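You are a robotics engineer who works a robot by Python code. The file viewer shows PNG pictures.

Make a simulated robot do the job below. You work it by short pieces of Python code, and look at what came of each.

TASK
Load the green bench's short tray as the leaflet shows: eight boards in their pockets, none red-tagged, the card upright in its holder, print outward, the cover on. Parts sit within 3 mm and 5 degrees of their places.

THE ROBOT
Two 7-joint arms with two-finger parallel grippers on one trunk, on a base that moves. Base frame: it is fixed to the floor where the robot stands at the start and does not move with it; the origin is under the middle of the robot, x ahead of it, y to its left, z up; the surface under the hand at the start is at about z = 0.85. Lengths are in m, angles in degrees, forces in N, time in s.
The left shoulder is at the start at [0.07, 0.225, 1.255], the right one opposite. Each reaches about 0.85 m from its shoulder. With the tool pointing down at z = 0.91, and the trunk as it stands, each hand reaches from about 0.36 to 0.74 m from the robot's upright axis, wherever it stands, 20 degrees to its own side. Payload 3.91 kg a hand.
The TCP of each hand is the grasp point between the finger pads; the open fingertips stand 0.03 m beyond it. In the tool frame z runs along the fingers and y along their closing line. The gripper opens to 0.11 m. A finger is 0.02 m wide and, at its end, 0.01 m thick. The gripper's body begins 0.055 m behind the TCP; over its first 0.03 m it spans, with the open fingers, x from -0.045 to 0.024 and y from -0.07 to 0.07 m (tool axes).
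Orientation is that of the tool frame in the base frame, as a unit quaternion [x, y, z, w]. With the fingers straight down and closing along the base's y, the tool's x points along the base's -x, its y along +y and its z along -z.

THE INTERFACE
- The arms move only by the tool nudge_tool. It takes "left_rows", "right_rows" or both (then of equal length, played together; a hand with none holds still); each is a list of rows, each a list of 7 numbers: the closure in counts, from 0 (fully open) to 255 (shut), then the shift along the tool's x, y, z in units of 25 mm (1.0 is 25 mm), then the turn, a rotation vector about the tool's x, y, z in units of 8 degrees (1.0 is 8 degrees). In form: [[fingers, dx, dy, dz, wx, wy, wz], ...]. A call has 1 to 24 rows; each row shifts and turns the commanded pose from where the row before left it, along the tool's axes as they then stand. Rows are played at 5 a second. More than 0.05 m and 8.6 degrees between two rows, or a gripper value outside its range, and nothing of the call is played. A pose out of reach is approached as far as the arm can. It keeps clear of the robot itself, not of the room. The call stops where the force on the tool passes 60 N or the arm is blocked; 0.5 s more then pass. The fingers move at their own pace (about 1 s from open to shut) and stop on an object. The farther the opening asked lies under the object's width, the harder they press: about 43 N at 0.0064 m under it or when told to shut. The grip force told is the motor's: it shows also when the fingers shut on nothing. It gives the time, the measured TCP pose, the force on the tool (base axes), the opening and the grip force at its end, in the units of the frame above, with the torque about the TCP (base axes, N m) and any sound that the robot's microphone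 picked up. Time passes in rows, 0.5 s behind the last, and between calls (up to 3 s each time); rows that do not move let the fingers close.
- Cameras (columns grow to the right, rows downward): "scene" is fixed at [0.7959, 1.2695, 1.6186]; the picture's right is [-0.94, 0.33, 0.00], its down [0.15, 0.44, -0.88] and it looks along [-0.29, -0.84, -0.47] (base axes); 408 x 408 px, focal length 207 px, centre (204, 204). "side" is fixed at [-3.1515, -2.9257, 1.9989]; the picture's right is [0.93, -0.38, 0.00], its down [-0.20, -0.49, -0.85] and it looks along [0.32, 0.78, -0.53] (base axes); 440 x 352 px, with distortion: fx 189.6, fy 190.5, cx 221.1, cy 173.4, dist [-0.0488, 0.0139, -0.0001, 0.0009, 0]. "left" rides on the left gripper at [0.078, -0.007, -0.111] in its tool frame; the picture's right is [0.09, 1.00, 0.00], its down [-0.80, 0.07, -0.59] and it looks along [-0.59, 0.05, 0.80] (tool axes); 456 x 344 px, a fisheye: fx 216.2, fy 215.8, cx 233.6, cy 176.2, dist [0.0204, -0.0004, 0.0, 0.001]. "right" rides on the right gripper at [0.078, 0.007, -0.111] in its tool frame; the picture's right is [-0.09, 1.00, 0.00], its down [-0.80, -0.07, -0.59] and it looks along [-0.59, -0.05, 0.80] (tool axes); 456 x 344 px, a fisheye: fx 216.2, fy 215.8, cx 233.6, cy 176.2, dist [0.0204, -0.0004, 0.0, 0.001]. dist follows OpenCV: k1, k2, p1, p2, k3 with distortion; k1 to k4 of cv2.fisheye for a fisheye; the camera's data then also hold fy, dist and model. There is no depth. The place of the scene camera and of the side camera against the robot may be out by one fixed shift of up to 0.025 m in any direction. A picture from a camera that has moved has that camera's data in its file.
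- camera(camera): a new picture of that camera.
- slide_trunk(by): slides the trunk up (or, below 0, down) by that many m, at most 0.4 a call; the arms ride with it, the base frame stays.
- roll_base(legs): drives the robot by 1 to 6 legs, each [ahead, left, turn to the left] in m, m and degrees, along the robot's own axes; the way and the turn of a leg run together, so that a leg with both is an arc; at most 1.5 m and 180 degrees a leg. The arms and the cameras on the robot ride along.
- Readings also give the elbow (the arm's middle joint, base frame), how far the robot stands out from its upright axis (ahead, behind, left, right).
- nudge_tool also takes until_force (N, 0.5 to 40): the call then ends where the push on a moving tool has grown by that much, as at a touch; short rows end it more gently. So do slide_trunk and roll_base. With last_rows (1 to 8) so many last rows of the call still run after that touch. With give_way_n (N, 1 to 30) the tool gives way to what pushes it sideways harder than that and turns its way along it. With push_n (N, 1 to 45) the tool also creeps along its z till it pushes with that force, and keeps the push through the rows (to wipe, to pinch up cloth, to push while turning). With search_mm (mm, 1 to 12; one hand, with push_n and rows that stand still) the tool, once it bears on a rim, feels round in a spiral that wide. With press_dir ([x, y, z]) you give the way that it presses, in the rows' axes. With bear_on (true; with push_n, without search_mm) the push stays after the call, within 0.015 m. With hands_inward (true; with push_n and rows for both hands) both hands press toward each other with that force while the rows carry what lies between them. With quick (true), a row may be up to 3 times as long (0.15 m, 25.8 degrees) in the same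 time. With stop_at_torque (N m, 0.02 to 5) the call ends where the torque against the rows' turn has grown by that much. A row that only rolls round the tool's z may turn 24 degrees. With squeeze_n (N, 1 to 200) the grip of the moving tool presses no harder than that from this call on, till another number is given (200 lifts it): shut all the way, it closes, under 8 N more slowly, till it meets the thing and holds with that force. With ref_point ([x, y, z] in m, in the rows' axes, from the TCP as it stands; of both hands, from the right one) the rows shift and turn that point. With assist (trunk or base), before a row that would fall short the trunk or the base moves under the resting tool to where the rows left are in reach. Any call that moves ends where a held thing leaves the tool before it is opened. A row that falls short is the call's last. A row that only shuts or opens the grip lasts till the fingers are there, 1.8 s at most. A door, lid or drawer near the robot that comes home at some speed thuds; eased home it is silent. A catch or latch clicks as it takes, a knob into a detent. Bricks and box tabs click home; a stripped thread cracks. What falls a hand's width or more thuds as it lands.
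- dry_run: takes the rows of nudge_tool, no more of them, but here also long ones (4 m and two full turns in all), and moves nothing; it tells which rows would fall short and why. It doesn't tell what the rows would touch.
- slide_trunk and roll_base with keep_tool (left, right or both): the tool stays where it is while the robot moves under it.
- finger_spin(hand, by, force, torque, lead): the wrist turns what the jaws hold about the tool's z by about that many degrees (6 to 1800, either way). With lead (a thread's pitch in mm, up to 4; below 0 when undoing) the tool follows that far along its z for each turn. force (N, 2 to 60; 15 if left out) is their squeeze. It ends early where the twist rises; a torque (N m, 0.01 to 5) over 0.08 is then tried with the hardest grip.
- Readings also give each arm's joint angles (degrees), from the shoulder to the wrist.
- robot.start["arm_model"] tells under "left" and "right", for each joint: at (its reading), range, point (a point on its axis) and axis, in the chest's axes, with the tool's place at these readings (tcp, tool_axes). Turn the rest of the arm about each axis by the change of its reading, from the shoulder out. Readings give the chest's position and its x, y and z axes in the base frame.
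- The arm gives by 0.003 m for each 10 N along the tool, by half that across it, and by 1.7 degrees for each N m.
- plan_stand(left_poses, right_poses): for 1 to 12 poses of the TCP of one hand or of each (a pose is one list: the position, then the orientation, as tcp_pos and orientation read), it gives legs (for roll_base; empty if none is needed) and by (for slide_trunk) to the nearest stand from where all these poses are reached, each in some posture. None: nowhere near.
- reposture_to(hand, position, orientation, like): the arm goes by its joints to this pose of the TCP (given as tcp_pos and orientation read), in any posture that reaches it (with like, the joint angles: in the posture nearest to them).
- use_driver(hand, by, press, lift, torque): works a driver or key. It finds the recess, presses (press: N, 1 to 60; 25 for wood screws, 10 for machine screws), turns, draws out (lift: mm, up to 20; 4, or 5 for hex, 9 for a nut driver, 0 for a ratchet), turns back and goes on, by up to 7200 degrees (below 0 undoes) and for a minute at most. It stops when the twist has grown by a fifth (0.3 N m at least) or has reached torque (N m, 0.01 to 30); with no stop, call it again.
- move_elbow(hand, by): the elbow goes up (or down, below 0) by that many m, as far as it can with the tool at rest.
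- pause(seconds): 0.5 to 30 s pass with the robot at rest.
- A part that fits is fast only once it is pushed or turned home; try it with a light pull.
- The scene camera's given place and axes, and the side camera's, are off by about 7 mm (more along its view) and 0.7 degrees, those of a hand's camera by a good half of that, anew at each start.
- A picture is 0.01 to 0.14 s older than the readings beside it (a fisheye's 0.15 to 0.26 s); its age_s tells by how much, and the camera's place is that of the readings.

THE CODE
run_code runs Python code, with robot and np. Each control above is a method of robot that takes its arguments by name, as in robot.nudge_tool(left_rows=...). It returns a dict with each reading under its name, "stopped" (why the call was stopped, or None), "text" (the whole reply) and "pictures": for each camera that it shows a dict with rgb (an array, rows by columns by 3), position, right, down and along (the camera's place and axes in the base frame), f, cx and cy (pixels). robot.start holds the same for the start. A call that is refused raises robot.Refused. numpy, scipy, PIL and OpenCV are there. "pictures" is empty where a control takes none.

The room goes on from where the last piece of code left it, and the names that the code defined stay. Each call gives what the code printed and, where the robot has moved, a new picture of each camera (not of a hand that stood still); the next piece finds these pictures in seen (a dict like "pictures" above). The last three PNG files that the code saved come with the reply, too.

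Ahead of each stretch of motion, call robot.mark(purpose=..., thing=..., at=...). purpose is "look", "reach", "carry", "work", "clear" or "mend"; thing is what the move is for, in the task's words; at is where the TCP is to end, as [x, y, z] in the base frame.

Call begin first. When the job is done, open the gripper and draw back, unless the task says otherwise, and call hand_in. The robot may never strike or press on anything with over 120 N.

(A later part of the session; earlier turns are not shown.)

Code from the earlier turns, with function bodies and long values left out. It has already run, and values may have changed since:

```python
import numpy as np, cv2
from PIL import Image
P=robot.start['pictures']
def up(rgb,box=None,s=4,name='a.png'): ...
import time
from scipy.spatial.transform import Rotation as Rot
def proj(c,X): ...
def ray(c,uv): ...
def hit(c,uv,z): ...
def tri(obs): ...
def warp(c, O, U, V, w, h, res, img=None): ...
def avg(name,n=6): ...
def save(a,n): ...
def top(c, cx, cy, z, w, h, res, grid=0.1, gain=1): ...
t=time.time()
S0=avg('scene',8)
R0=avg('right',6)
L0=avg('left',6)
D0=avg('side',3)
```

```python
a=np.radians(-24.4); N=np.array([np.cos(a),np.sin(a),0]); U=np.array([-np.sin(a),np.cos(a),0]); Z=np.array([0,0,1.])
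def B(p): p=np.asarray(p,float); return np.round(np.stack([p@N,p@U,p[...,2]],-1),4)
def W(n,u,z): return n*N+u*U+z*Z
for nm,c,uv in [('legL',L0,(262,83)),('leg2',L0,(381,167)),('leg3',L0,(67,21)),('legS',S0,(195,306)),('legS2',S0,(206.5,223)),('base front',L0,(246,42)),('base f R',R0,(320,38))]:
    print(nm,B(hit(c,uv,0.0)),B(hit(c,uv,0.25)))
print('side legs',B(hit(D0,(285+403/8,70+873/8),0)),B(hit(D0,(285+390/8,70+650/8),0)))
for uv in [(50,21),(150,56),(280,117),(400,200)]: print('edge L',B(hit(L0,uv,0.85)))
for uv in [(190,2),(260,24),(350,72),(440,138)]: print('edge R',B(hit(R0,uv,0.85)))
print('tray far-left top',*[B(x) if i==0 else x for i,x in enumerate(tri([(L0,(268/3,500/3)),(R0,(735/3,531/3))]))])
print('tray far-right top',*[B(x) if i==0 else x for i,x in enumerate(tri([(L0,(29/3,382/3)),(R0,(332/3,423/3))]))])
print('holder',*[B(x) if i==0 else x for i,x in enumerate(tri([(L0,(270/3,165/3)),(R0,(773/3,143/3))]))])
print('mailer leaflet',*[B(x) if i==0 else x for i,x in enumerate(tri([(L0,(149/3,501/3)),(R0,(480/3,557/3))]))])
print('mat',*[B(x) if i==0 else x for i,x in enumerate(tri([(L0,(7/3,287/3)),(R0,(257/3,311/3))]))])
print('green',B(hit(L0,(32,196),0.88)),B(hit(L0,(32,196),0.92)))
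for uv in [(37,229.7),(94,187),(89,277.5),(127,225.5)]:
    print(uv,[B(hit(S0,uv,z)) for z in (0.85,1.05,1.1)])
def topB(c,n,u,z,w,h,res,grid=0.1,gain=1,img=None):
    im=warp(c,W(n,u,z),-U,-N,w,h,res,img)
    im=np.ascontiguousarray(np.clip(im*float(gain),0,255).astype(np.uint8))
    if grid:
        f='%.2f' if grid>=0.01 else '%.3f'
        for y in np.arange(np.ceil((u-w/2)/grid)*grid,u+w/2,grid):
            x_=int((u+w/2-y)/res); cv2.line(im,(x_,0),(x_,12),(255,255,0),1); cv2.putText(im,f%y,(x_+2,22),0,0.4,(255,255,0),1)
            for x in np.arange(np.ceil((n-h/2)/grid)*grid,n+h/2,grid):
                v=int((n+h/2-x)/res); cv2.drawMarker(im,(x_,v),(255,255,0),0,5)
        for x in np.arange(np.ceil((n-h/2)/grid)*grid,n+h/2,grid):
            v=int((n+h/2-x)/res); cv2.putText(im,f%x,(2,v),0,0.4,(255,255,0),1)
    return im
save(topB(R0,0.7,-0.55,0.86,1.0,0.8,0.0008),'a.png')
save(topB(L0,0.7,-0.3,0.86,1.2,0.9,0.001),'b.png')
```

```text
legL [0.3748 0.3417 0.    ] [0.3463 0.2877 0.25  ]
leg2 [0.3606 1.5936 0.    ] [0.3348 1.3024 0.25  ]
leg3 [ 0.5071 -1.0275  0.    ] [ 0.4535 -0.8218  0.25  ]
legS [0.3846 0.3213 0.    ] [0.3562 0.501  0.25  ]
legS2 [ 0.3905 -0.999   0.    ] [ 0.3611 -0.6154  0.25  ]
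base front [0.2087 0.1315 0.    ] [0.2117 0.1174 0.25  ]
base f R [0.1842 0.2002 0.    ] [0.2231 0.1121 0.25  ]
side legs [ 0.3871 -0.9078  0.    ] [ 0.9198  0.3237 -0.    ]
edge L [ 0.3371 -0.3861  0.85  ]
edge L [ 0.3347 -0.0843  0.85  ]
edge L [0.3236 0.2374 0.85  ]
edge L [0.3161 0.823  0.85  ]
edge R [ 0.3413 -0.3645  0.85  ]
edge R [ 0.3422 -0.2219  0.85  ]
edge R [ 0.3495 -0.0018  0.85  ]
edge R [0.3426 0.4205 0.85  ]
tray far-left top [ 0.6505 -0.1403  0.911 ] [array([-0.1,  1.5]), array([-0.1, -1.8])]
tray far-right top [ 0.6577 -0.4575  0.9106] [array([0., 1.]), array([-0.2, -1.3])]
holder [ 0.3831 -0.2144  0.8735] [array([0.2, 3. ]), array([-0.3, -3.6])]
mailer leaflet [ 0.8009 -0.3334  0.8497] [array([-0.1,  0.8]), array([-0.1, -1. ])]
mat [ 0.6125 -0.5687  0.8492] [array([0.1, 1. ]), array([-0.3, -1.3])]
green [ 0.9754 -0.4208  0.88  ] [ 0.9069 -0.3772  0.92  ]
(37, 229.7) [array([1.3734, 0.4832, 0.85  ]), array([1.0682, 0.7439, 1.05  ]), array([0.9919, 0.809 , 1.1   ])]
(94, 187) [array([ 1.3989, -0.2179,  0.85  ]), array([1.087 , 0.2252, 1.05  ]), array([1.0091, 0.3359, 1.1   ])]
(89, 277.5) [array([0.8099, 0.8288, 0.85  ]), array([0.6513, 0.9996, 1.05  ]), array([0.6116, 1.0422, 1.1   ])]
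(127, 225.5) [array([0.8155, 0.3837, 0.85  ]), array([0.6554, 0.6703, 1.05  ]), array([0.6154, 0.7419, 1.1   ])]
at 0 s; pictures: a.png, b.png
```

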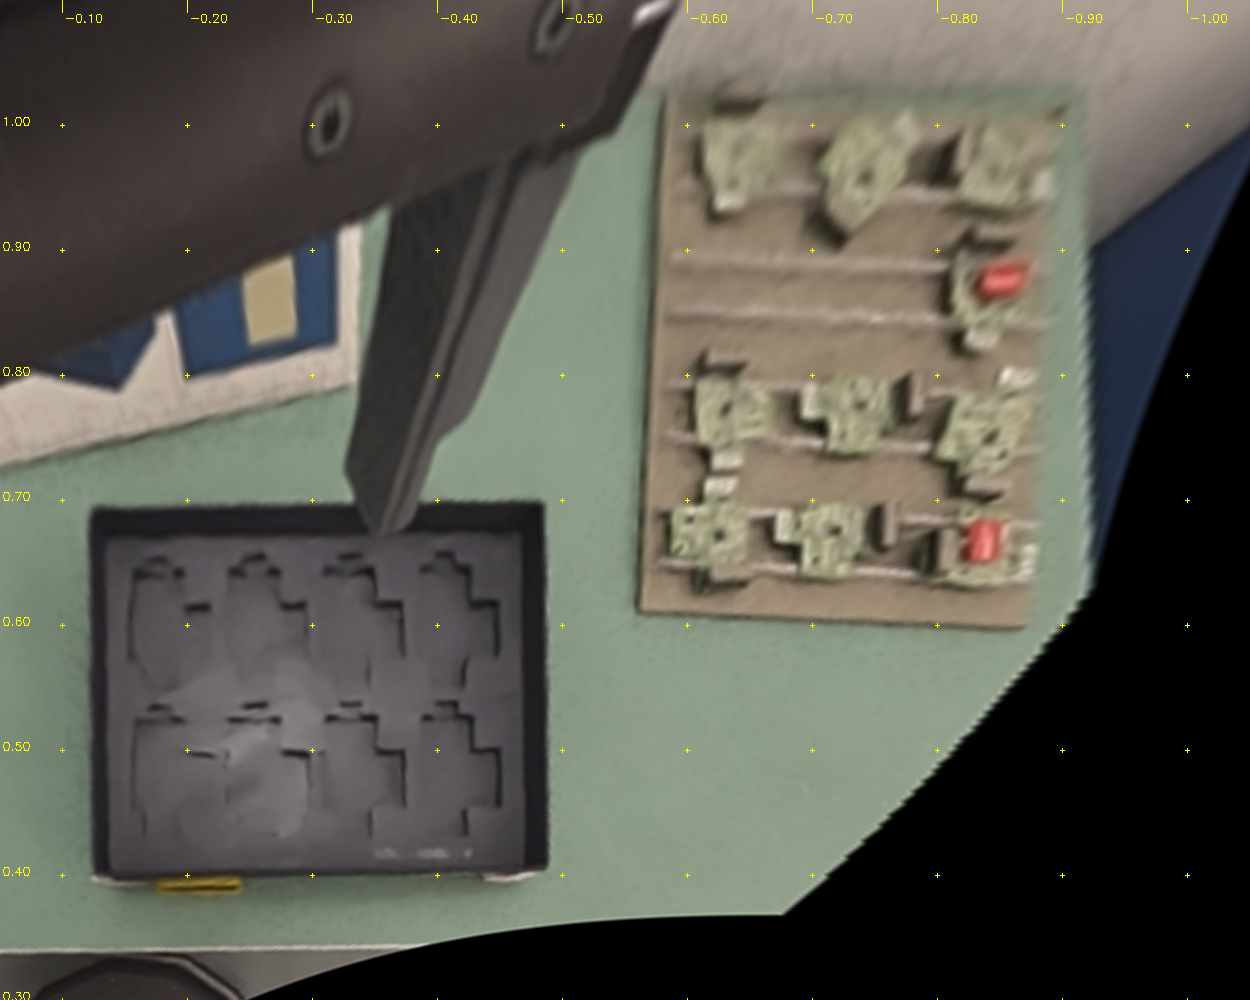

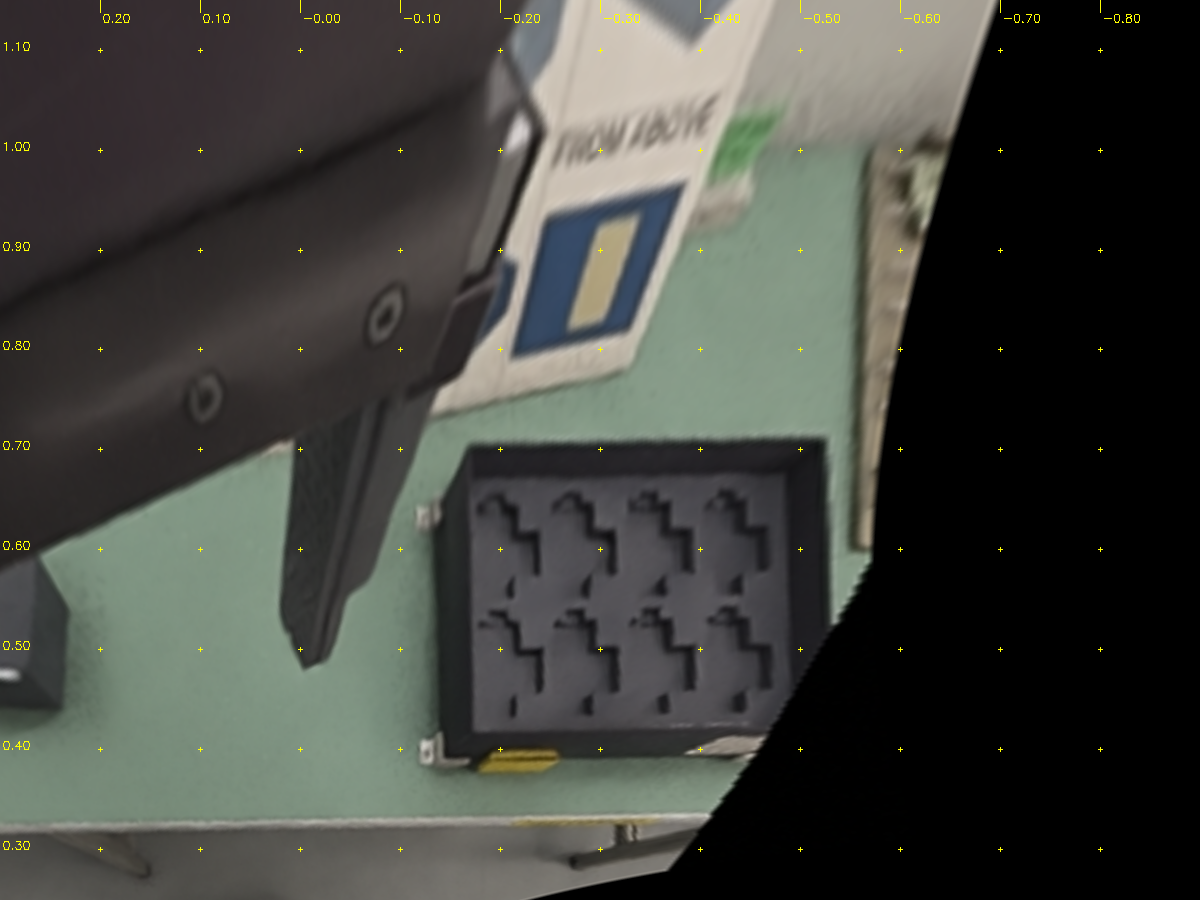

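```python
from scipy.spatial.transform import Slerp
from scipy.optimize import least_squares
ST=dict(robot.start)
LOG=[]
def upd(r):
    for k,v in r.items():
        if k not in('pictures',): ST[k]=v
    LOG.append({k:v for k,v in r.items() if k!='pictures'})
    return r
def pose(h): return np.array(ST[h+'_tcp_pos'],float),Rot.from_quat(ST[h+'_orientation'])
def Rdown(yaw,pitch=0,roll=0):
    # yaw in bench axes (deg): 0 => camera on the robot's side; pitch>0 => fingers lean away from the camera side
    R0_=Rot.from_matrix(np.array([[-1,0,0],[0,1,0],[0,0,-1.]]))
    return Rot.from_euler('z',yaw-24.4,degrees=True)*R0_*Rot.from_euler('y',-pitch,degrees=True)*Rot.from_euler('x',roll,degrees=True)
def yawof(R):
    x=-R.as_matrix()[:,0]; return (np.degrees(np.arctan2(x[1],x[0]))+24.4+180)%360-180
AM=robot.start['arm_model']
def fk(h,q):
    m=AM[h]; R=np.eye(3); t=np.zeros(3); pts=[]
    for i in range(7):
        p=np.array(m['point'][i]); ax=np.array(m['axis'][i]); ax=ax/np.linalg.norm(ax)
        pts.append(R@p+t)
        Ri=Rot.from_rotvec(ax*np.radians(q[i]-m['at'][i])).as_matrix()
        t=t+R@(p-Ri@p); R=R@Ri
    return R@np.array(m['tcp'])+t, R@np.array(m['tool_axes']).T, pts
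def chest(n,u,z=1.255,head=0): return W(n,u,z),Rot.from_euler('z',head-24.4,degrees=True).as_matrix()
def chest_now(): return np.array(ST['chest position']),np.array(ST['chest axes']).T
def ik(h,p,R,ch,q0,w=1e-4):
    cp,cR=ch; pl=cR.T@(p-cp); Rl=cR.T@R.as_matrix(); rg=np.array(AM[h]['range'])
    q0=np.clip(q0,rg[:,0]+2.1,rg[:,1]-2.1)
    def f(q):
        a,b,_=fk(h,q); return np.r_[a-pl,0.2*Rot.from_matrix(b.T@Rl).as_rotvec(),w*0.1*(q-q0)]
    s=least_squares(f,q0,bounds=(rg[:,0]+2,rg[:,1]-2))
    return s.x,np.linalg.norm(s.fun[:6])
def rows_from(p0,R0_,poses):
    rows=[];p=p0;R=R0_
    for (q,Q,g) in poses:
        d=R.inv().apply(q-p)/0.025; w=np.degrees((R.inv()*Q).as_rotvec())/8
        rows.append([float(g)]+[float(x) for x in d]+[float(x) for x in w]); p,R=q,Q
    return rows
def ease(n,a=0.25):
    t=(np.arange(n)+.5)/n; v=np.clip(np.minimum(t,1-t)/a,0,1)*0.75+0.25
    return np.cumsum(v)/v.sum()
def line(p0,R0_,p1,R1,g0,g1=None,n=None,step=0.045,ang=8.2):
    g1=g0 if g1 is None else g1
    rv=(R0_.inv()*R1).as_rotvec(); L=np.linalg.norm(p1-p0); A=np.degrees(np.linalg.norm(rv))
    if n is None:
        n=1
        while np.diff(np.r_[0,ease(n)]).max()*max(L/step,A/ang)>1: n+=1
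    return [(p0+(p1-p0)*s,R0_*Rot.from_rotvec(rv*s),g1) for s in ease(n)]
def cnt(w): return float(np.clip(255*(1-w/0.11),0,255))
def show(r,h):
    p,R=pose(h); zt=R.as_matrix()[:,2]
    print(h,'t',r.get('time'),'B',B(p),'yaw %.2f'%yawof(R),'z',B(zt),'w',r[h+'_width'],'gf',r[h+'_grasp_force'],'F',r[h+'_wrist_force'],'q',r[h+'_joint angles'],'stop',r['stopped'])
for h in('left','right'):
    print(fk(h,AM[h]['at'])[0], np.round(Rdown(24.4,30).as_matrix(),2))
ch=chest(0.10,0.0)
q=np.array(AM['left']['at'])
for p,R in line(ch[0]+ch[1]@np.array([0.3,-0.03,-0.045]),Rdown(0),W(0.76,0.50,1.15),Rdown(12,42),0,n=10)[:] and [(a,b) for a,b,c in line(ch[0]+ch[1]@np.array([0.3,-0.03,-0.045]),Rdown(0),W(0.76,0.50,1.15),Rdown(12,42),0,n=10)]:
    q,e=ik('left',p,R,ch,q); print(np.round(q),round(e,4))
up(S0['rgb'],(180,85,300,300),5,'a.png')
```

```text
[ 0.3004 -0.0284 -0.0448] [[-0.87  0.    0.5 ]
 [ 0.    1.    0.  ]
 [-0.5   0.   -0.87]]
[ 0.319  -0.3985 -0.0573] [[-0.87  0.    0.5 ]
 [ 0.    1.    0.  ]
 [-0.5   0.   -0.87]]
[ 161.   13. -115.  119.  -46.   55. -156.] 0.0
[ 163.   17. -122.  122.  -48.   51. -163.] 0.0
[ 168.   20. -135.  124.  -45.   44. -170.] 0.0052
[ 168.   19. -145.  124.  -43.   34. -170.] 0.0323
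[ 164.   25. -145.  126.  -54.   19. -170.] 0.063
[ 156.   31. -145.  122.  -63.    3. -170.] 0.092
[ 148.   35. -145.  115.  -67.  -11. -170.] 0.1184
[ 140.   38. -145.  106.  -69.  -22. -170.] 0.1435
[ 134.   38. -145.   98.  -67.  -27. -170.] 0.1605
[ 131.   38. -145.   92.  -65.  -29. -170.] 0.17
at 0 s; pictures: a.png
```

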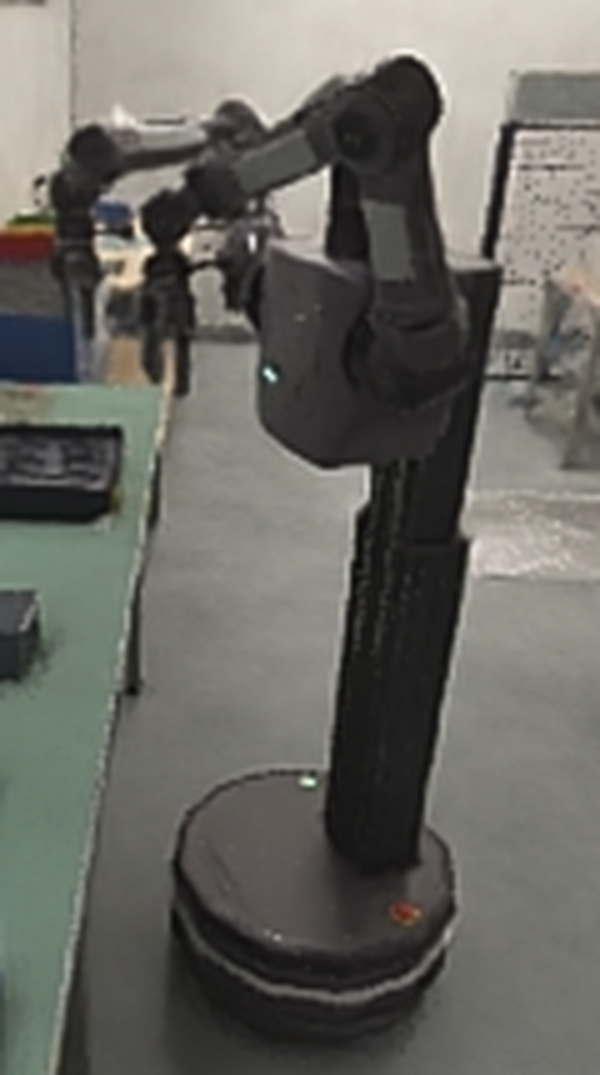

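```python
def base_now():
    x,y,h=ST['robot x, y, heading']; return np.array([x,y,0]),Rot.from_euler('z',h,degrees=True)
def hyp(p,R,n,u,head=0):
    bp,bR=base_now(); hR=Rot.from_euler('z',head-24.4,degrees=True); T=bR*hR.inv()
    return bp+T.apply(p-W(n,u,0)),T*R
def dry(h,pl):
    p0,R0_=pose(h)
    r=robot.dry_run(**{h+'_rows':rows_from(p0,R0_,pl)}); return r['text']
p0,R0_=pose('left')
for tgt,R in [(W(0.76,0.50,1.15),Rdown(12,42)),(W(0.76,0.45,1.15),Rdown(25,42))]:
    p,Rr=hyp(tgt,R,0.1,0.0)
    print(dry('left',line(p0,R0_,p,Rr,0,n=20)))
rng=np.random.default_rng(0)
def allik(h,p,R,ch,n=30):
    rg=np.array(AM[h]['range']); out=[]
    for i in range(n):
        q,e=ik(h,p,R,ch,rng.uniform(rg[:,0],rg[:,1]))
        if e<0.002:
            el=ch[0]+ch[1]@fk(h,q)[2][3]
            out.append((np.min(np.minimum(q-rg[:,0],rg[:,1]-q)),np.round(q),B(el)))
    out.sort(key=lambda x:-x[0]); return out
for o in allik('left',W(0.76,0.50,1.15),Rdown(12,42),chest(0.1,0)): print(o)
```

```text
left hand would fall short: row 7, 8, 9, 10, 11, 12, 13, 14, 15, 16, 17, 18, 19, 20 (row 7: joint 1, 7 at its end (1 is at the shoulder); short by 0.022 m and 1.0 degrees; another posture of the arm reaches the last pose; with assist the robot looks for a place from which the rows are in reach)
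left hand would fall short: row 9, 10, 11, 12, 13, 14, 15, 16, 17, 18, 19, 20 (row 9: joint 1, 3, 7 at its end (1 is at the shoulder); short by 0.039 m and 3.0 degrees; another posture of the arm reaches the last pose; with assist the robot looks for a place from which the rows are in reach)
(np.float64(25.648995555830652), array([ 52.,  12.,  22.,  78.,  32., -89., -47.]), array([0.4084, 0.2967, 1.0897]))
(np.float64(24.21357024552603), array([ 58.,  11.,  19.,  72.,  60., -87., -73.]), array([0.4247, 0.2922, 1.1142]))
(np.float64(21.169064261663998), array([ 54.,  20.,  31.,  71., -63., -86.,  37.]), array([0.4023, 0.3401, 1.1055]))
(np.float64(20.16298275221891), array([-41., 127.,  27.,  77., -39.,   8., 127.]), array([0.3018, 0.462 , 1.3856]))
(np.float64(20.114187976160615), array([ 98.,  65., -83.,  71., -64., -13., 103.]), array([0.3107, 0.4904, 1.2767]))
(np.float64(19.010767752740847), array([ 94.,  65., -78.,  71., -65., -15., 102.]), array([0.3122, 0.4901, 1.2704]))
(np.float64(16.783389590907447), array([-49., 121.,  45.,  75., -48.,   3., 119.]), array([0.301 , 0.4783, 1.352 ]))
(np.float64(12.299152951544151), array([-54., 119.,  53.,  74., -51.,   0., 116.]), array([0.3016, 0.4826, 1.3389]))
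(np.float64(12.290126797340704), array([ 76.,  61., -47.,  68., -72., -27.,  94.]), array([0.3247, 0.4819, 1.2287]))
(np.float64(12.182192306170464), array([-36., 135.,  12.,  79., -28.,  13., 137.]), array([0.3074, 0.4374, 1.4178]))
(np.float64(5.068802480829291), array([ 61.,  50., -14.,  66., -79., -46.,  82.]), array([0.3497, 0.4526, 1.176 ]))
(np.float64(4.60774268874809), array([  83.,   -4.,   57.,   65.,   79.,  -48., -120.]), array([0.4667, 0.2228, 1.2306]))
(np.float64(2.0620533472476623), array([-64., 116.,  69.,  73., -57.,  -5., 110.]), array([0.3041, 0.4882, 1.3141]))
(np.float64(2.0012835960847895), array([ 136.,   56., -145.,   76.,  -44.,    6.,  123.]), array([0.301 , 0.4706, 1.37  ]))
(np.float64(2.0004822864839866), array([ 136.,   56., -145.,   76.,  -44.,    6.,  123.]), array([0.301 , 0.4706, 1.37  ]))
(np.float64(2.0001493344328765), array([ 132.,    6.,  137.,   78.,   35.,   10., -170.]), array([0.3958, 0.2711, 1.4451]))
(np.float64(2.0001113125418897), array([ 132.,    6.,  137.,   78.,   35.,   10., -170.]), array([0.3958, 0.2711, 1.4451]))
at 0 s; pictures: scene, side
```

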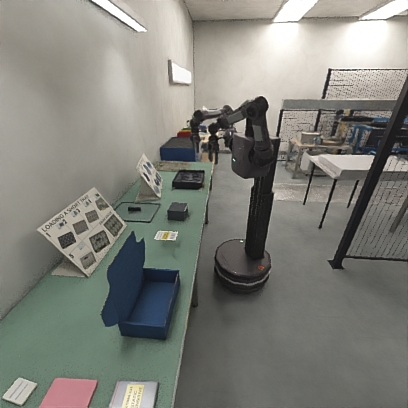

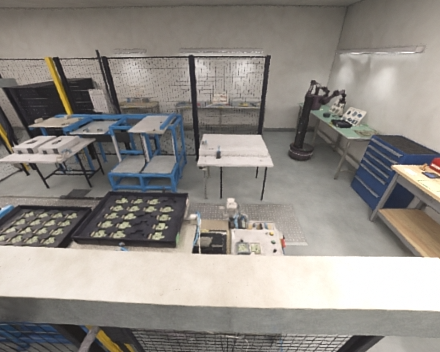

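```python
def Rlook(az,down,roll=180):
    # tool z toward azimuth az (bench axes), 'down' degrees under level; roll 180 => camera on top
    return Rdown(az,90-down)*Rot.from_euler('z',roll,degrees=True)
CAMT={'left':(np.array([0.078,-0.007,-0.111]),),'right':(np.array([0.078,0.007,-0.111]),)}
CAM0={}
for h,c in(('left',L0),('right',R0)):
    p,R=np.array(robot.start[h+'_tcp_pos']),Rot.from_quat(robot.start[h+'_orientation'])
    CAM0[h]=dict(pos=R.inv().apply(c['position']-p),right=R.inv().apply(c['right']),down=R.inv().apply(c['down']),along=R.inv().apply(c['along']))
def camat(h,p,R):
    c={k:v for k,v in (L0 if h=='left' else R0).items() if k!='rgb'}; m=CAM0[h]
    c.update(position=p+R.apply(m['pos']),right=R.apply(m['right']),down=R.apply(m['down']),along=R.apply(m['along'])); return c
leaf=[W(0.995,0.81,1.1),W(1.0,0.37,1.1),W(0.81,0.383,0.85),W(0.81,0.828,0.85)]
p0,R0_=pose('left')
for tgt,R in [(W(0.68,0.50,1.08),Rlook(12,24)),(W(0.68,0.50,1.06),Rlook(15,22))]:
    c=camat('left',tgt,R); print(B(c['position']),np.round(proj(c,leaf)))
    for o in allik('left',tgt,R,chest_now(),20)[:8]: print(o)
    # go round by the negative yaw side
    pm=W(0.45,0.3,1.2); Rm=Rdown(-75,10)
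    pl=line(p0,R0_,pm,Rm,0,n=11)+line(pm,Rm,tgt,R,0,n=13)
    print(dry('left',pl))
    print(dry('left',line(p0,R0_,tgt,R,0,n=24)), np.degrees((R0_.inv()*R).as_rotvec()))
```

```text
[0.6102 0.4925 1.1962] [[121.  -4.]
 [356.  29.]
 [300. 192.]
 [ 97. 140.]]
(np.float64(50.356753213012084), array([ 86.,  30., -97.,  58., -16., -14., -82.]), array([0.1603, 0.4669, 1.2341]))
(np.float64(47.78526970676548), array([  63.,   25.,  -48.,   57.,  -23.,  -25., -120.]), array([0.1557, 0.4412, 1.139 ]))
(np.float64(22.99139121828682), array([  99.,   26., -124.,   59.,   -9.,  -10.,  -60.]), array([0.1747, 0.4531, 1.2869]))
(np.float64(3.2349897582056144), array([ 106.,   19., -144.,   59.,   -2.,   -9.,  -43.]), array([0.1908, 0.4286, 1.3207]))
(np.float64(2.0029136151745384), array([ 54., -21.,  33.,  59.,   2., -45., 137.]), array([0.2295, 0.2447, 1.1019]))
(np.float64(2.000146474227421), array([107., -18., 145.,  58.,  21., -20.,  27.]), array([0.2607, 0.273 , 1.3258]))
(np.float64(2.000143360225252), array([ 107.,   18., -145.,   59.,   -2.,   -9.,  -42.]), array([0.192 , 0.4267, 1.3225]))
(np.float64(2.0000433181597543), array([ 49.,  -7.,  11.,  59., -11., -43., 170.]), array([0.1997, 0.3038, 1.0727]))
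left hand would fall short: row 4, 5, 6, 7, 8, 9, 10, 11, 12, 13, 14, 15, 16, 17, 18, 19, 20, 21, 22, 23, 24 (row 4: joint 1, 7 at its end (1 is at the shoulder); short by 0.029 m and 12.0 degrees; another posture of the arm reaches the last pose; with assist the robot looks for a place from which the rows are in reach)
every row is in reach [  92.40704157    9.91440813 -141.98335727]
[0.6068 0.4878 1.1736] [[132. -10.]
 [367.  29.]
 [307. 196.]
 [100. 133.]]
(np.float64(50.68617130310491), array([  67.,   28.,  -64.,   58.,  -15.,  -23., -109.]), array([0.1521, 0.4519, 1.1539]))
(np.float64(48.57446320402574), array([  62.,   26.,  -55.,   58.,  -16.,  -25., -117.]), array([0.1517, 0.4423, 1.1348]))
(np.float64(42.05047703958023), array([  87.,   29., -105.,   59.,  -10.,  -17.,  -76.]), array([0.1659, 0.4624, 1.236 ]))
(np.float64(33.52629144773674), array([  91.,   27., -113.,   59.,   -8.,  -16.,  -69.]), array([0.1712, 0.4586, 1.2529]))
(np.float64(21.44472638594499), array([  97.,   24., -126.,   59.,   -6.,  -15.,  -58.]), array([0.1801, 0.4493, 1.2761]))
(np.float64(4.514805054062862), array([ 103.,   18., -142.,   59.,   -2.,  -15.,  -43.]), array([0.1955, 0.4278, 1.3056]))
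(np.float64(2.015293270993663), array([ 51., -21.,  32.,  59.,   1., -39., 139.]), array([0.2222, 0.241 , 1.09  ]))
(np.float64(2.006084329700741), array([ 51., -21.,  32.,  59.,   1., -39., 139.]), array([0.2222, 0.241 , 1.09  ]))
left hand would fall short: row 4, 5, 6, 7, 8, 9, 10, 11, 12, 13, 14, 15, 16, 17, 18, 19, 20, 21, 22, 23, 24 (row 4: joint 1, 7 at its end (1 is at the shoulder); short by 0.029 m and 12.0 degrees; another posture of the arm reaches the last pose; with assist the robot looks for a place from which the rows are in reach)
every row is in reach [  96.39236039    7.80454075 -142.59977126]
at 0 s; pictures: scene, side
```

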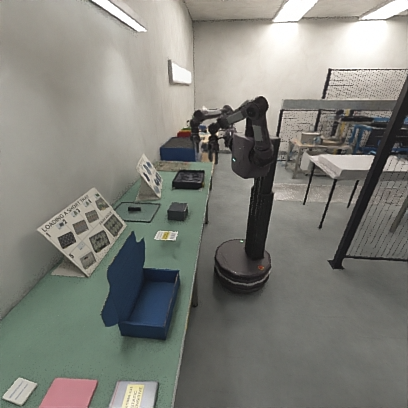

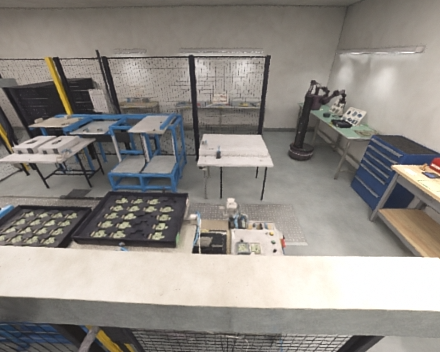

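```python
def ease(n,a=0.2,lo=0.35):
    t=(np.arange(n)+.5)/n; v=np.clip(np.minimum(t,1-t)/a,0,1)*(1-lo)+lo
    return np.cumsum(v)/v.sum()
def play(h,pl,**kw):
    p0,R0_=pose(h); rows=rows_from(p0,R0_,pl)
    r=upd(robot.nudge_tool(**{h+'_rows':rows},**kw)); show(r,h); return r
tgt,R=W(0.69,0.51,1.08),Rlook(12,22)
p0,R0_=pose('left')
pl=line(p0,R0_,tgt,R,0,n=24)
rw=np.array(rows_from(p0,R0_,pl)); print(np.linalg.norm(rw[:,1:4],axis=1).max()*25,np.linalg.norm(rw[:,4:],axis=1).max()*8)
t=dry('left',pl); print(t)
if 'every row' in t:
    robot.mark(purpose='look',thing='leaflet',at=list(tgt))
    r=play('left',pl); print(r['text'])
    L1=avg('left',5)
    up(L1['rgb'],(80,0,380,220),5,'a.png')
```

```text
28.17764756966037 8.130750468976991
every row is in reach
left t 6.0 B [0.6871 0.5127 1.0826] yaw -168.21 z [ 0.9075  0.1932 -0.3729] w 0.1102 gf 0.0 F [-1.1, 0.0, 0.4] q [90.6, 28.9, -107.9, 56.4, -10.2, -11.1, -74.5] stop None
time: 6.0
left_tcp_pos: [0.8375, 0.1831, 1.0826]
left_orientation: [0.824, -0.09, 0.557, 0.06]
left_wrist_force: [-1.1, 0.0, 0.4]
left_moment: [-0.04, 0.02, 0.01]
left_width: 0.1102
left_grasp_force: 0.0
left_joint angles: [90.6, 28.9, -107.9, 56.4, -10.2, -11.1, -74.5]
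left_elbow: [0.343, 0.3538, 1.2547]
right_tcp_pos: [0.3243, -0.402, 1.1935]
right_orientation: [-0.001, 1.0, 0.001, -0.001]
right_wrist_force: [-0.1, -0.6, 0.7]
right_moment: [0.03, 0.01, -0.01]
right_width: 0.11
right_grasp_force: 0.1
right_joint angles: [18.2, 130.9, -1.4, 121.7, -83.9, 43.2, 116.8]
right_elbow: [0.0286, -0.452, 1.4465]
left joints allow a turn about the tool's z of: [130.0, -340.0]
trunk travel left (down, up): [-0.75, 0.19]
robot x, y, heading: [-0.0026, 0.0026, 0.0]
stands out: [0.883, 0.265, 0.427, 0.532]
chest position: [0.004, -0.0005, 1.2567]
chest axes: [[1.0, 0.0, -0.0039], [0.0, 1.0, 0.0007], [0.0039, -0.0007, 1.0]]
at 6 s; pictures: scene, left, side, a.png
```

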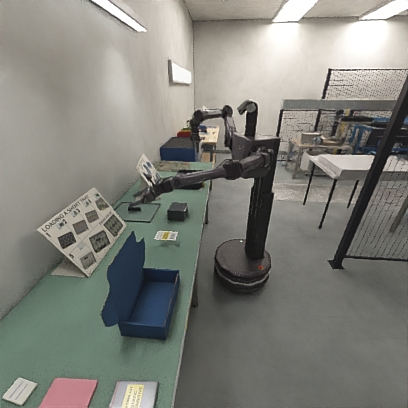

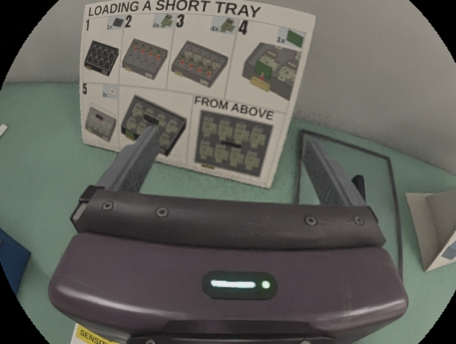

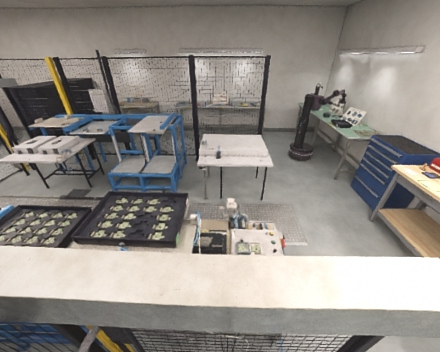

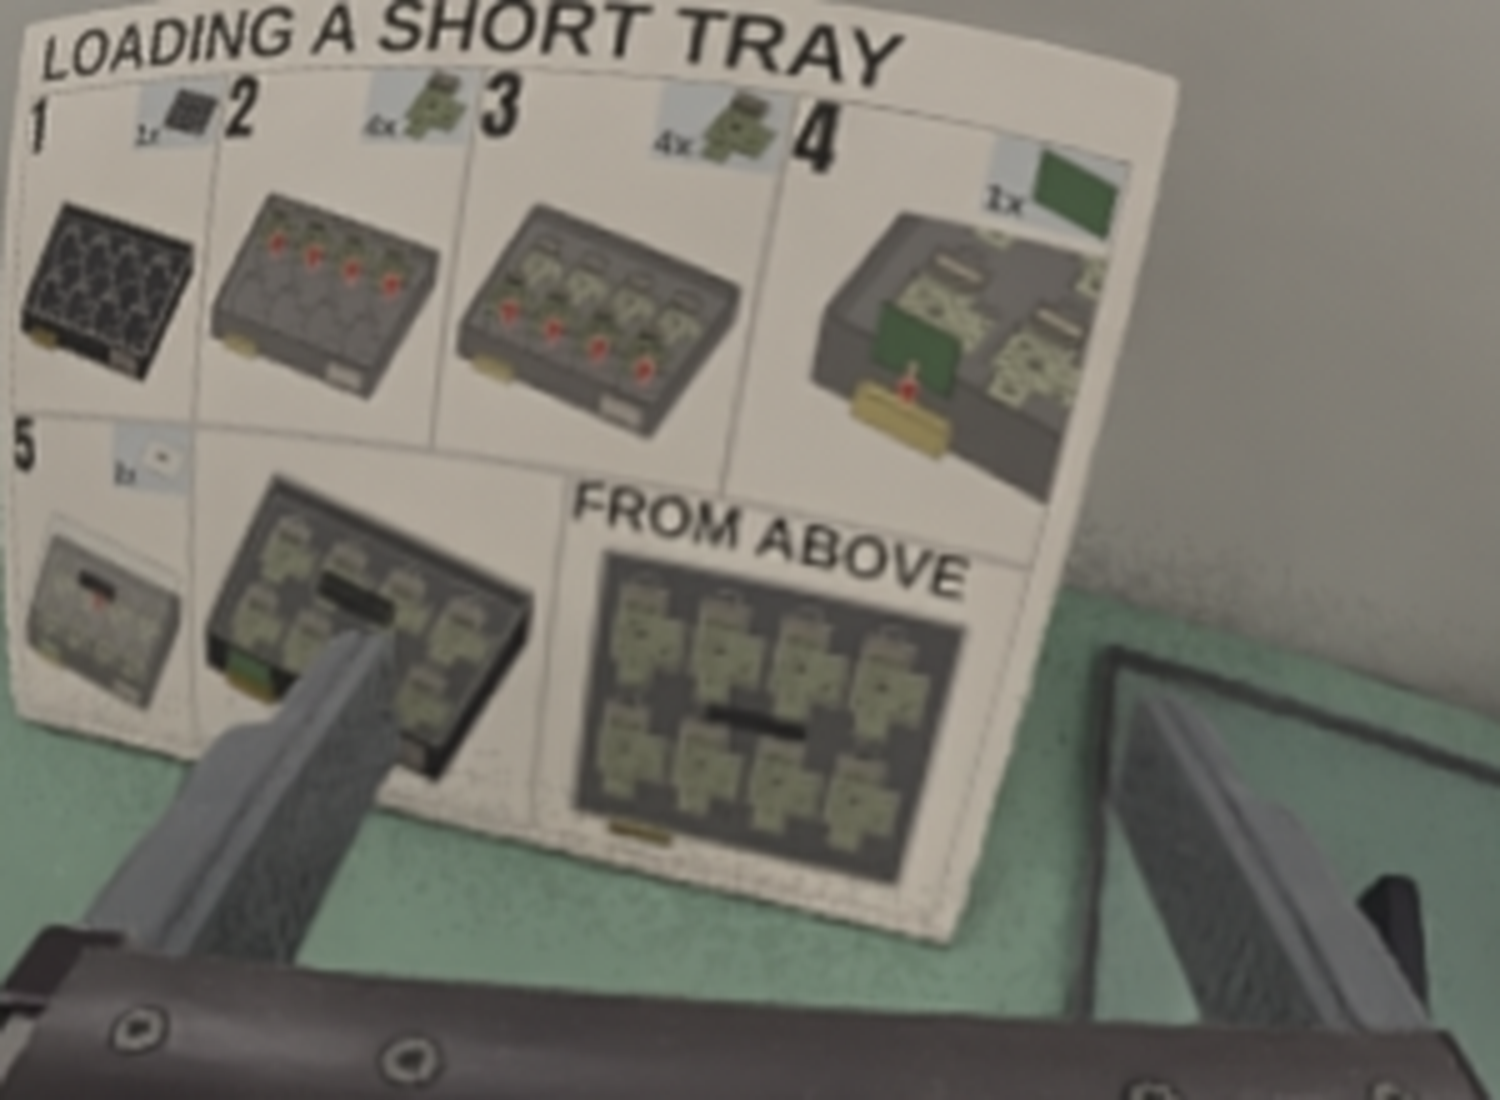

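```python
L1=avg('left',10); S1=avg('scene',4)
cs=[(85.3,4.2),(315.5,15.5),(270,188.6),(83.3,143.5)]
br=hit(L1,cs[2],0.85); bl=hit(L1,cs[3],0.85); print(B(bl),B(br),np.linalg.norm(bl-br))
for a_,b_ in zip(cs,[(37,229.7),(94,187),(127,225.5),(89,277.5)]):
    X,e=tri([(L1,a_),(S0,b_)]); print(B(X),e)
ex=(br-bl)/np.linalg.norm(br-bl); nn=np.cross(Z,ex)
def hitpl(c,uv,O,n_):
    d=ray(c,uv); p=np.asarray(c['position']); return p+d*((O-p)@n_/(d@n_))
best=None
for tl in np.arange(30,80,0.5):
    ey=nn*np.cos(np.radians(tl))+Z*np.sin(np.radians(tl)); n_=np.cross(ex,ey)
    a_=hitpl(L1,cs[0],bl,n_); b_=hitpl(L1,cs[1],bl,n_)
    e=abs((a_-bl)@ex)+abs((b_-br)@ex)
    if best is None or e<best[0]: best=(e,tl,ey,(a_-bl)@ey)
print(best); ey=best[2]; H=best[3]; Wd=np.linalg.norm(bl-br)
def sharp(im,s=4,k=1.0):
    f=im.astype(float); return np.clip(f+k*(f-cv2.GaussianBlur(f,(0,0),s)),0,255).astype(np.uint8)
im=warp(L1,(bl+br)/2+ey*H/2,ex,-ey,Wd,H,0.0003)
save(np.clip(sharp(im,6,1.2)*1.4,0,255),'a.png')
```

```text
[0.8117 0.886  0.85  ] [0.8195 0.4573 0.85  ] 0.428719325487587
[0.9366 0.8554 1.1301] [array([ 0.6, -2.7]), array([0.7, 1.2])]
[0.9208 0.4624 1.142 ] [array([ 5.7, -8.3]), array([0.5, 2.5])]
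[0.7764 0.4649 0.9094] [array([-0.5,  4.4]), array([-1.1, -0.4])]
[0.7915 0.8519 0.8786] [array([-0.2,  1.6]), array([-0.7, -0.3])]
(np.float64(0.0001819272059884241), np.float64(60.5), array([ 0.45205885, -0.19525305,  0.8703557 ]), np.float64(0.30905451197976735))
at 6 s; pictures: a.png
```

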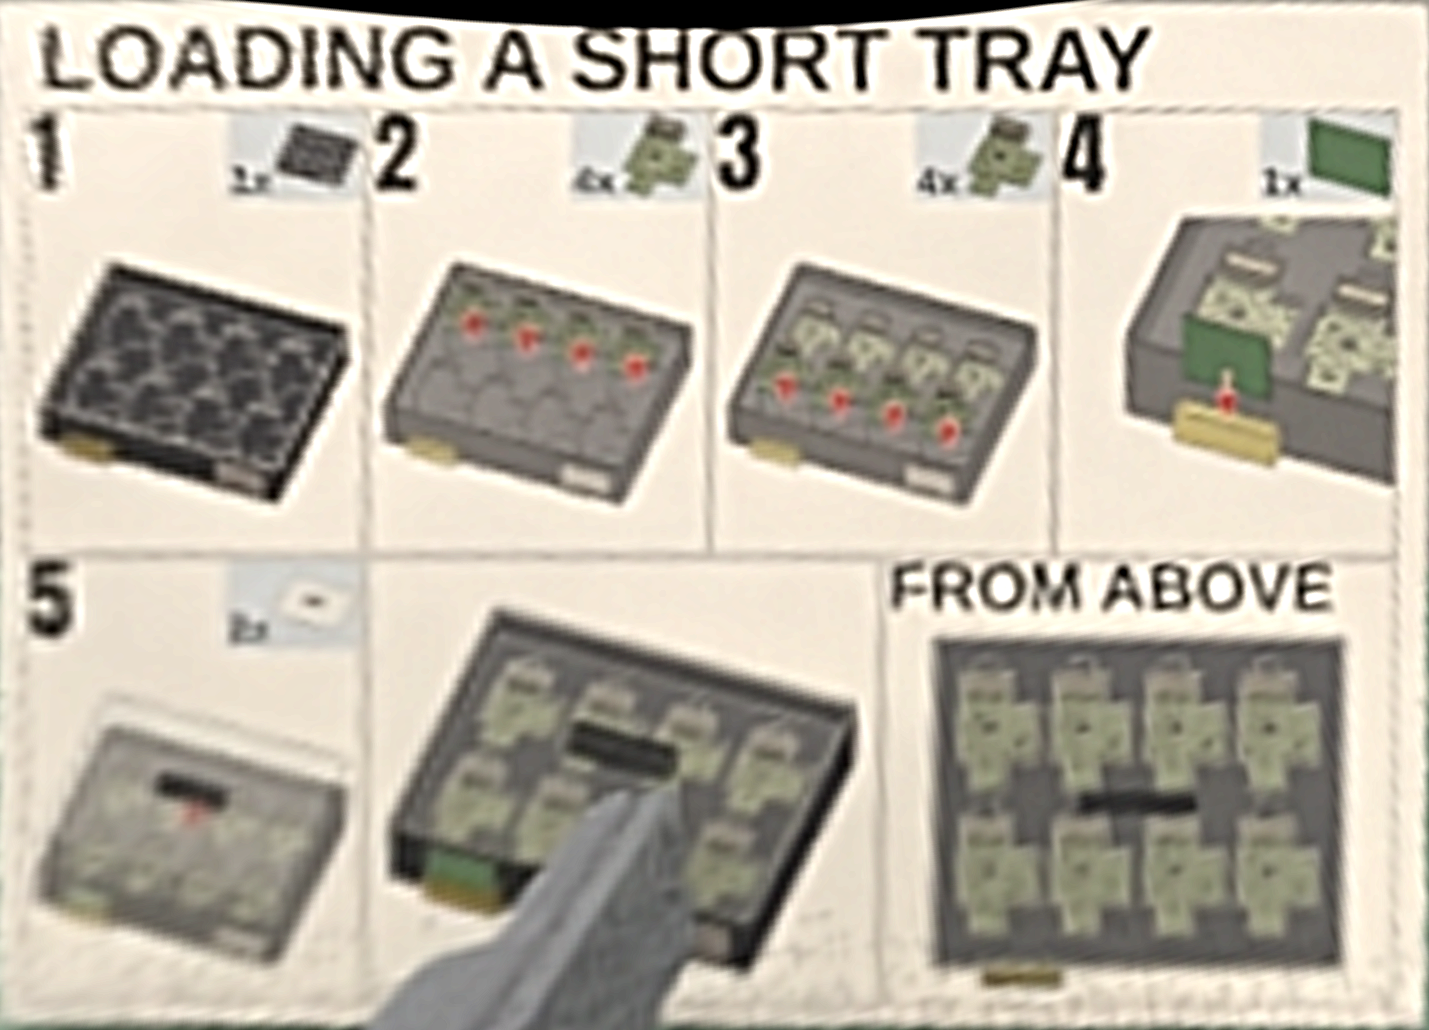

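```python
def P7(p,R): return [float(x) for x in p]+[float(x) for x in R.as_quat()]
far=[(0.96,-0.64),(0.96,-0.74),(0.955,-0.84),(0.66,-0.62),(0.75,-0.84)]
pk=[(0.585,-0.185),(0.585,-0.41),(0.47,-0.185),(0.47,-0.41)]
for yw in (0,90,-90):
    ps=[P7(W(n,u,0.89),Rdown(yw)) for n,u in far]+[P7(W(n,u,0.905),Rdown(yw)) for n,u in pk]
    r=robot.plan_stand(right_poses=ps); print(yw,r['text'])
r=robot.plan_stand(right_poses=[P7(W(n,u,0.89),Rdown(0)) for n,u in far]+[P7(W(n,u,0.905),Rdown(0)) for n,u in pk[:2]]); print(r)
save(topB(L1,0.8,0.25,0.855,0.6,0.6,0.0007),'a.png')
up(S1['rgb'],(120,100,300,300),5,'b.png')
```

```text
0 legs: [[0.075, -0.525, 0.0], [0.0, 0.0, 15.0]]
by: 0.1
90 legs: [[0.0, -0.6, 0.0], [0.0, 0.0, 15.0]]
by: -0.1
-90 legs: [[0.0, -0.6, 0.0], [0.0, 0.0, 15.0]]
by: -0.1
{'stopped': None, 'text': 'legs: [[0.075, -0.525, 0.0], [0.0, 0.0, 15.0]]\nby: 0.0', 'legs': [[0.075, -0.525, 0.0], [0.0, 0.0, 15.0]], 'by': 0.0, 'pictures': {}}
at 6 s; pictures: scene, side, a.png, b.png
```

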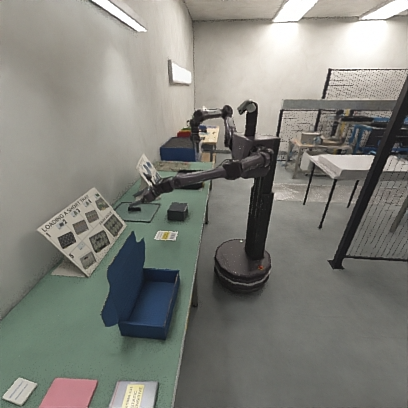

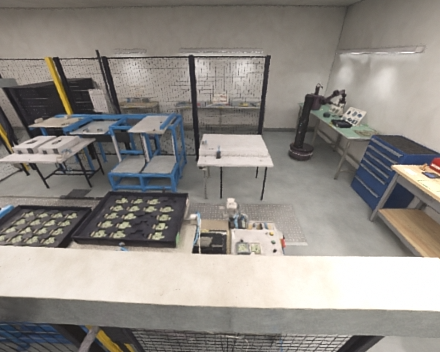

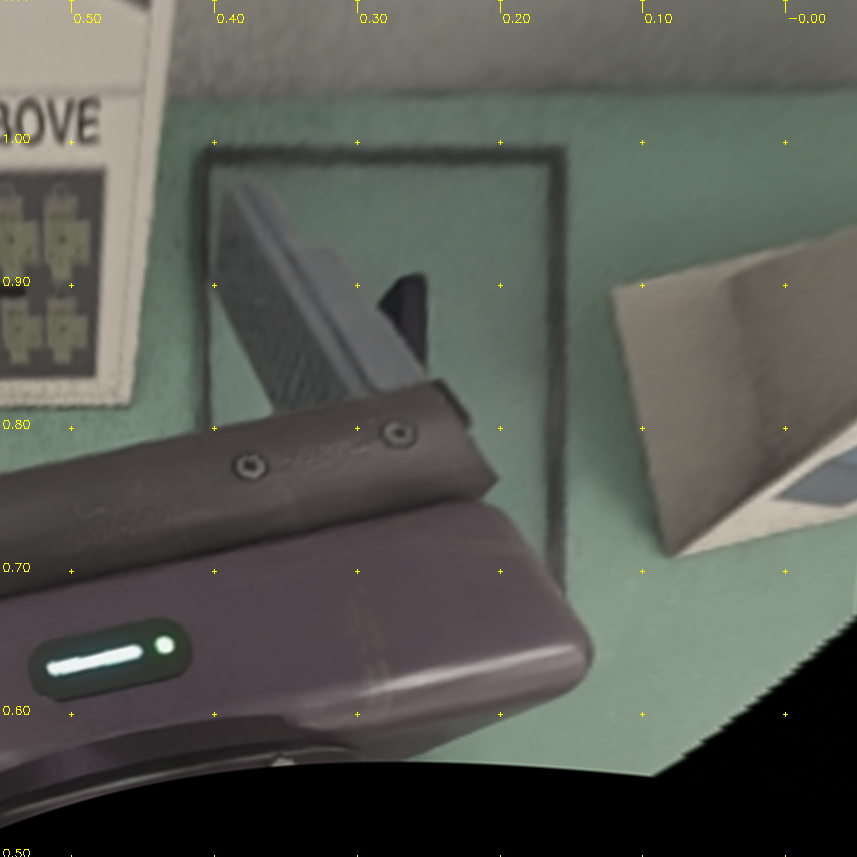

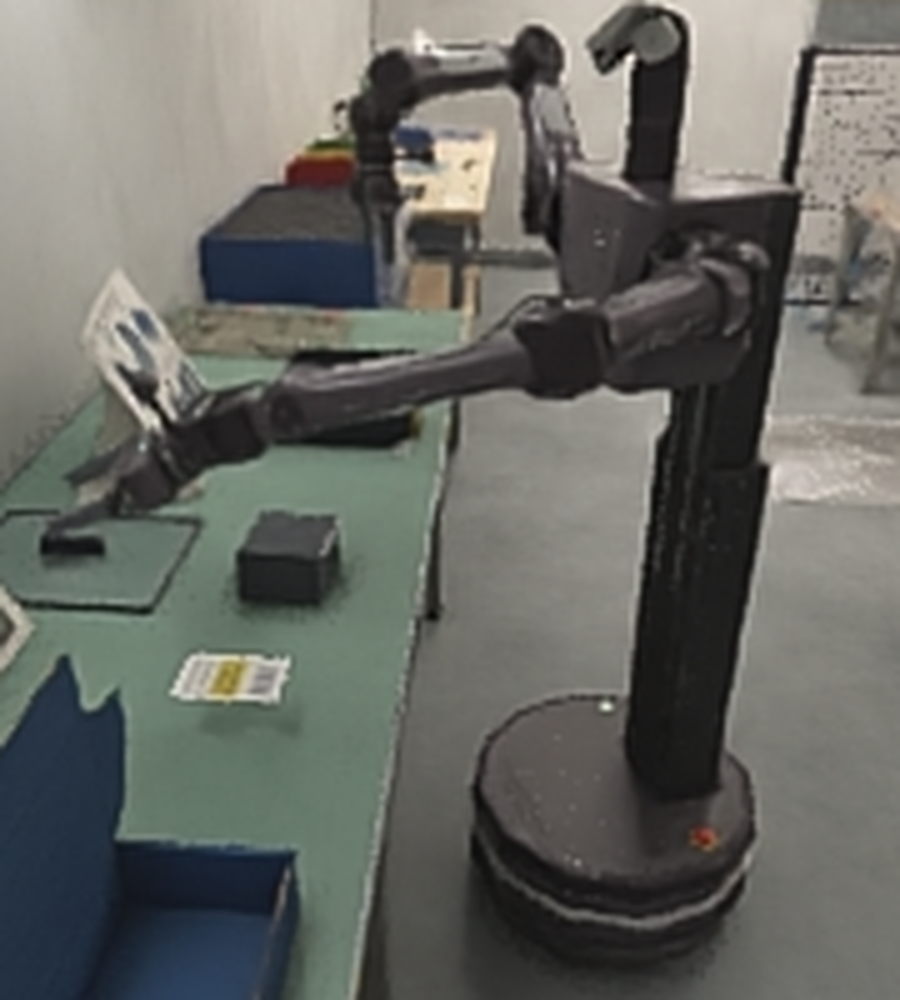

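```python
def test_stand(n,u,hd,seq,dz=0):
    p0,R0_=pose('right'); out=[]
    pl=[]
    for (a,b,z,yw) in seq:
        p,R=hyp(W(a,b,z-dz),Rdown(yw),n,u,hd); pl.append((p,R,0))
    return dry('right',pl)
for st in [(0.24,-0.53,38),(0.25,-0.55,42),(0.26,-0.55,35)]:
    print(st)
    for yw in (0,90,-90):
        print(' far',yw,test_stand(*st,[(0.8,-0.7,1.05,yw/2+19),(0.96,-0.64,0.89,yw),(0.96,-0.74,0.89,yw),(0.96,-0.84,0.89,yw),(0.95,-0.41,0.92,yw)]))
        print(' tray',yw,test_stand(*st,[(0.7,-0.5,1.05,yw/2+19),(0.585,-0.41,0.905,yw),(0.585,-0.185,0.905,yw),(0.47,-0.185,0.905,yw),(0.47,-0.41,0.905,yw),(0.47,-0.41,1.0,yw),(0.385,-0.21,0.93,yw)]))
for uv in [(238,177),(232,160),(233,134),(255,178)]:
    d=ray(S1,uv); p=S1['position']
    print(uv,[np.round(p+d*(y-p[1])/d[1],3) for y in (0.0,0.15)])
```

```text
(0.24, -0.53, 38)
 far 0 right hand would fall short: row 5 (row 5: joint 1, 2 at its end (1 is at the shoulder); short by 0.101 m and 0.0 degrees; another posture of the arm reaches the last pose; with assist the robot looks for a place from which the rows are in reach)
 tray 0 right hand would fall short: row 2, 3, 4, 5, 6, 7 (row 2: joint 5, 7 at its end (1 is at the shoulder); short by 0.195 m and 18.0 degrees; another posture of the arm reaches the last pose; with assist the robot looks for a place from which the rows are in reach)
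 far 90 right hand would fall short: row 5 (row 5: joint 1, 2 at its end (1 is at the shoulder); short by 0.101 m and 0.0 degrees; another posture of the arm reaches the last pose; with assist the robot looks for a place from which the rows are in reach)
 tray 90 right hand would fall short: row 2, 3, 4, 5, 6, 7 (row 2: joint 1, 2 at its end (1 is at the shoulder); short by 0.032 m and 4.0 degrees; another posture of the arm reaches the last pose; with assist the robot looks for a place from which the rows are in reach)
 far -90 right hand would fall short: row 2, 3, 4, 5 (row 2: joint 5, 7 at its end (1 is at the shoulder); short by 0.224 m and 62.0 degrees; another posture of the arm reaches the last pose; with assist the robot looks for a place from which the rows are in reach)
 tray -90 right hand would fall short: row 1, 2, 3, 4, 5, 6, 7 (row 1: joint 5, 7 at its end (1 is at the shoulder); short by 0.097 m and 30.0 degrees; another posture of the arm reaches the last pose; with assist the robot looks for a place from which the rows are in reach)
(0.25, -0.55, 42)
 far 0 right hand would fall short: row 5 (row 5: joint 1, 2, 7 at its end (1 is at the shoulder); short by 0.06 m and 0.0 degrees; another posture of the arm reaches the last pose; with assist the robot looks for a place from which the rows are in reach)
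 tray 0 right hand would fall short: row 1, 2, 3, 4, 5, 6, 7 (row 1: joint 5, 7 at its end (1 is at the shoulder); short by 0.008 m and 1.0 degrees; the last pose is in reach with the trunk moved by -0.05 m; with assist the robot looks for a place from which the rows are in reach)
 far 90 right hand would fall short: row 5 (row 5: joint 1, 2 at its end (1 is at the shoulder); short by 0.06 m and 0.0 degrees; another posture of the arm reaches the last pose; with assist the robot looks for a place from which the rows are in reach)
 tray 90 right hand would fall short: row 2, 3, 4, 5, 6, 7 (row 2: joint 1, 2 at its end (1 is at the shoulder); short by 0.03 m and 4.0 degrees; another posture of the arm reaches the last pose; with assist the robot looks for a place from which the rows are in reach)
 far -90 right hand would fall short: row 2, 3, 4, 5 (row 2: joint 5, 7 at its end (1 is at the shoulder); short by 0.234 m and 65.0 degrees; another posture of the arm reaches the last pose; with assist the robot looks for a place from which the rows are in reach)
 tray -90 right hand would fall short: row 1, 2, 3, 4, 5, 6, 7 (row 1: joint 5, 7 at its end (1 is at the shoulder); short by 0.099 m and 33.0 degrees; another posture of the arm reaches the last pose; with assist the robot looks for a place from which the rows are in reach)
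(0.26, -0.55, 35)
 far 0 right hand would fall short: row 5 (row 5: joint 1, 2 at its end (1 is at the shoulder); short by 0.129 m and 0.0 degrees; another posture of the arm reaches the last pose; with assist the robot looks for a place from which the rows are in reach)
 tray 0 right hand would fall short: row 1, 2, 3, 4, 5, 6, 7 (row 1: joint 5, 7 at its end (1 is at the shoulder); short by 0.014 m and 1.0 degrees; no clear posture reaches the last pose from here; it does with the base 0.071 m ahead and 0.071 to the left; it does with the tool turned by [9.0, 12.0, 0.0] degrees about the base axes; with assist the robot looks for a place from which the rows are in reach)
 far 90 right hand would fall short: row 5 (row 5: joint 1, 2 at its end (1 is at the shoulder); short by 0.132 m and 0.0 degrees; another posture of the arm reaches the last pose; with assist the robot looks for a place from which the rows are in reach)
 tray 90 right hand would fall short: row 2, 3, 4, 5, 6, 7 (row 2: joint 1, 2 at its end (1 is at the shoulder); short by 0.078 m and 9.0 degrees; no clear posture reaches the last pose from here; it does with the base 0.071 m ahead and 0.071 to the left; it does with the tool turned by [9.0, 12.0, 0.0] degrees about the base axes; with assist the robot looks for a place from which the rows are in reach)
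 far -90 right hand would fall short: row 1, 2, 3, 4, 5 (row 1: joint 5, 7 at its end (1 is at the shoulder); short by 0.011 m and 5.0 degrees; another posture of the arm reaches the last pose; with assist the robot looks for a place from which the rows are in reach)
 tray -90 right hand would fall short: row 1, 2, 3, 4, 5, 6, 7 (row 1: joint 5, 7 at its end (1 is at the shoulder); short by 0.124 m and 31.0 degrees; no clear posture reaches the last pose from here; it does with the base 0.071 m ahead and 0.071 to the left; it does with the tool turned by [9.0, 12.0, 0.0] degrees about the base axes; with assist the robot looks for a place from which the rows are in reach)
(238, 177) [array([0.09 , 0.   , 1.088]), array([0.174, 0.15 , 1.151])]
(232, 160) [array([0.148, 0.   , 1.22 ]), array([0.225, 0.15 , 1.267])]
(233, 134) [array([0.153, 0.   , 1.393]), array([0.229, 0.15 , 1.42 ])]
(255, 178) [array([-0.055,  0.   ,  1.063]), array([0.045, 0.15 , 1.128])]
at 6 s; pictures: scene, side
```

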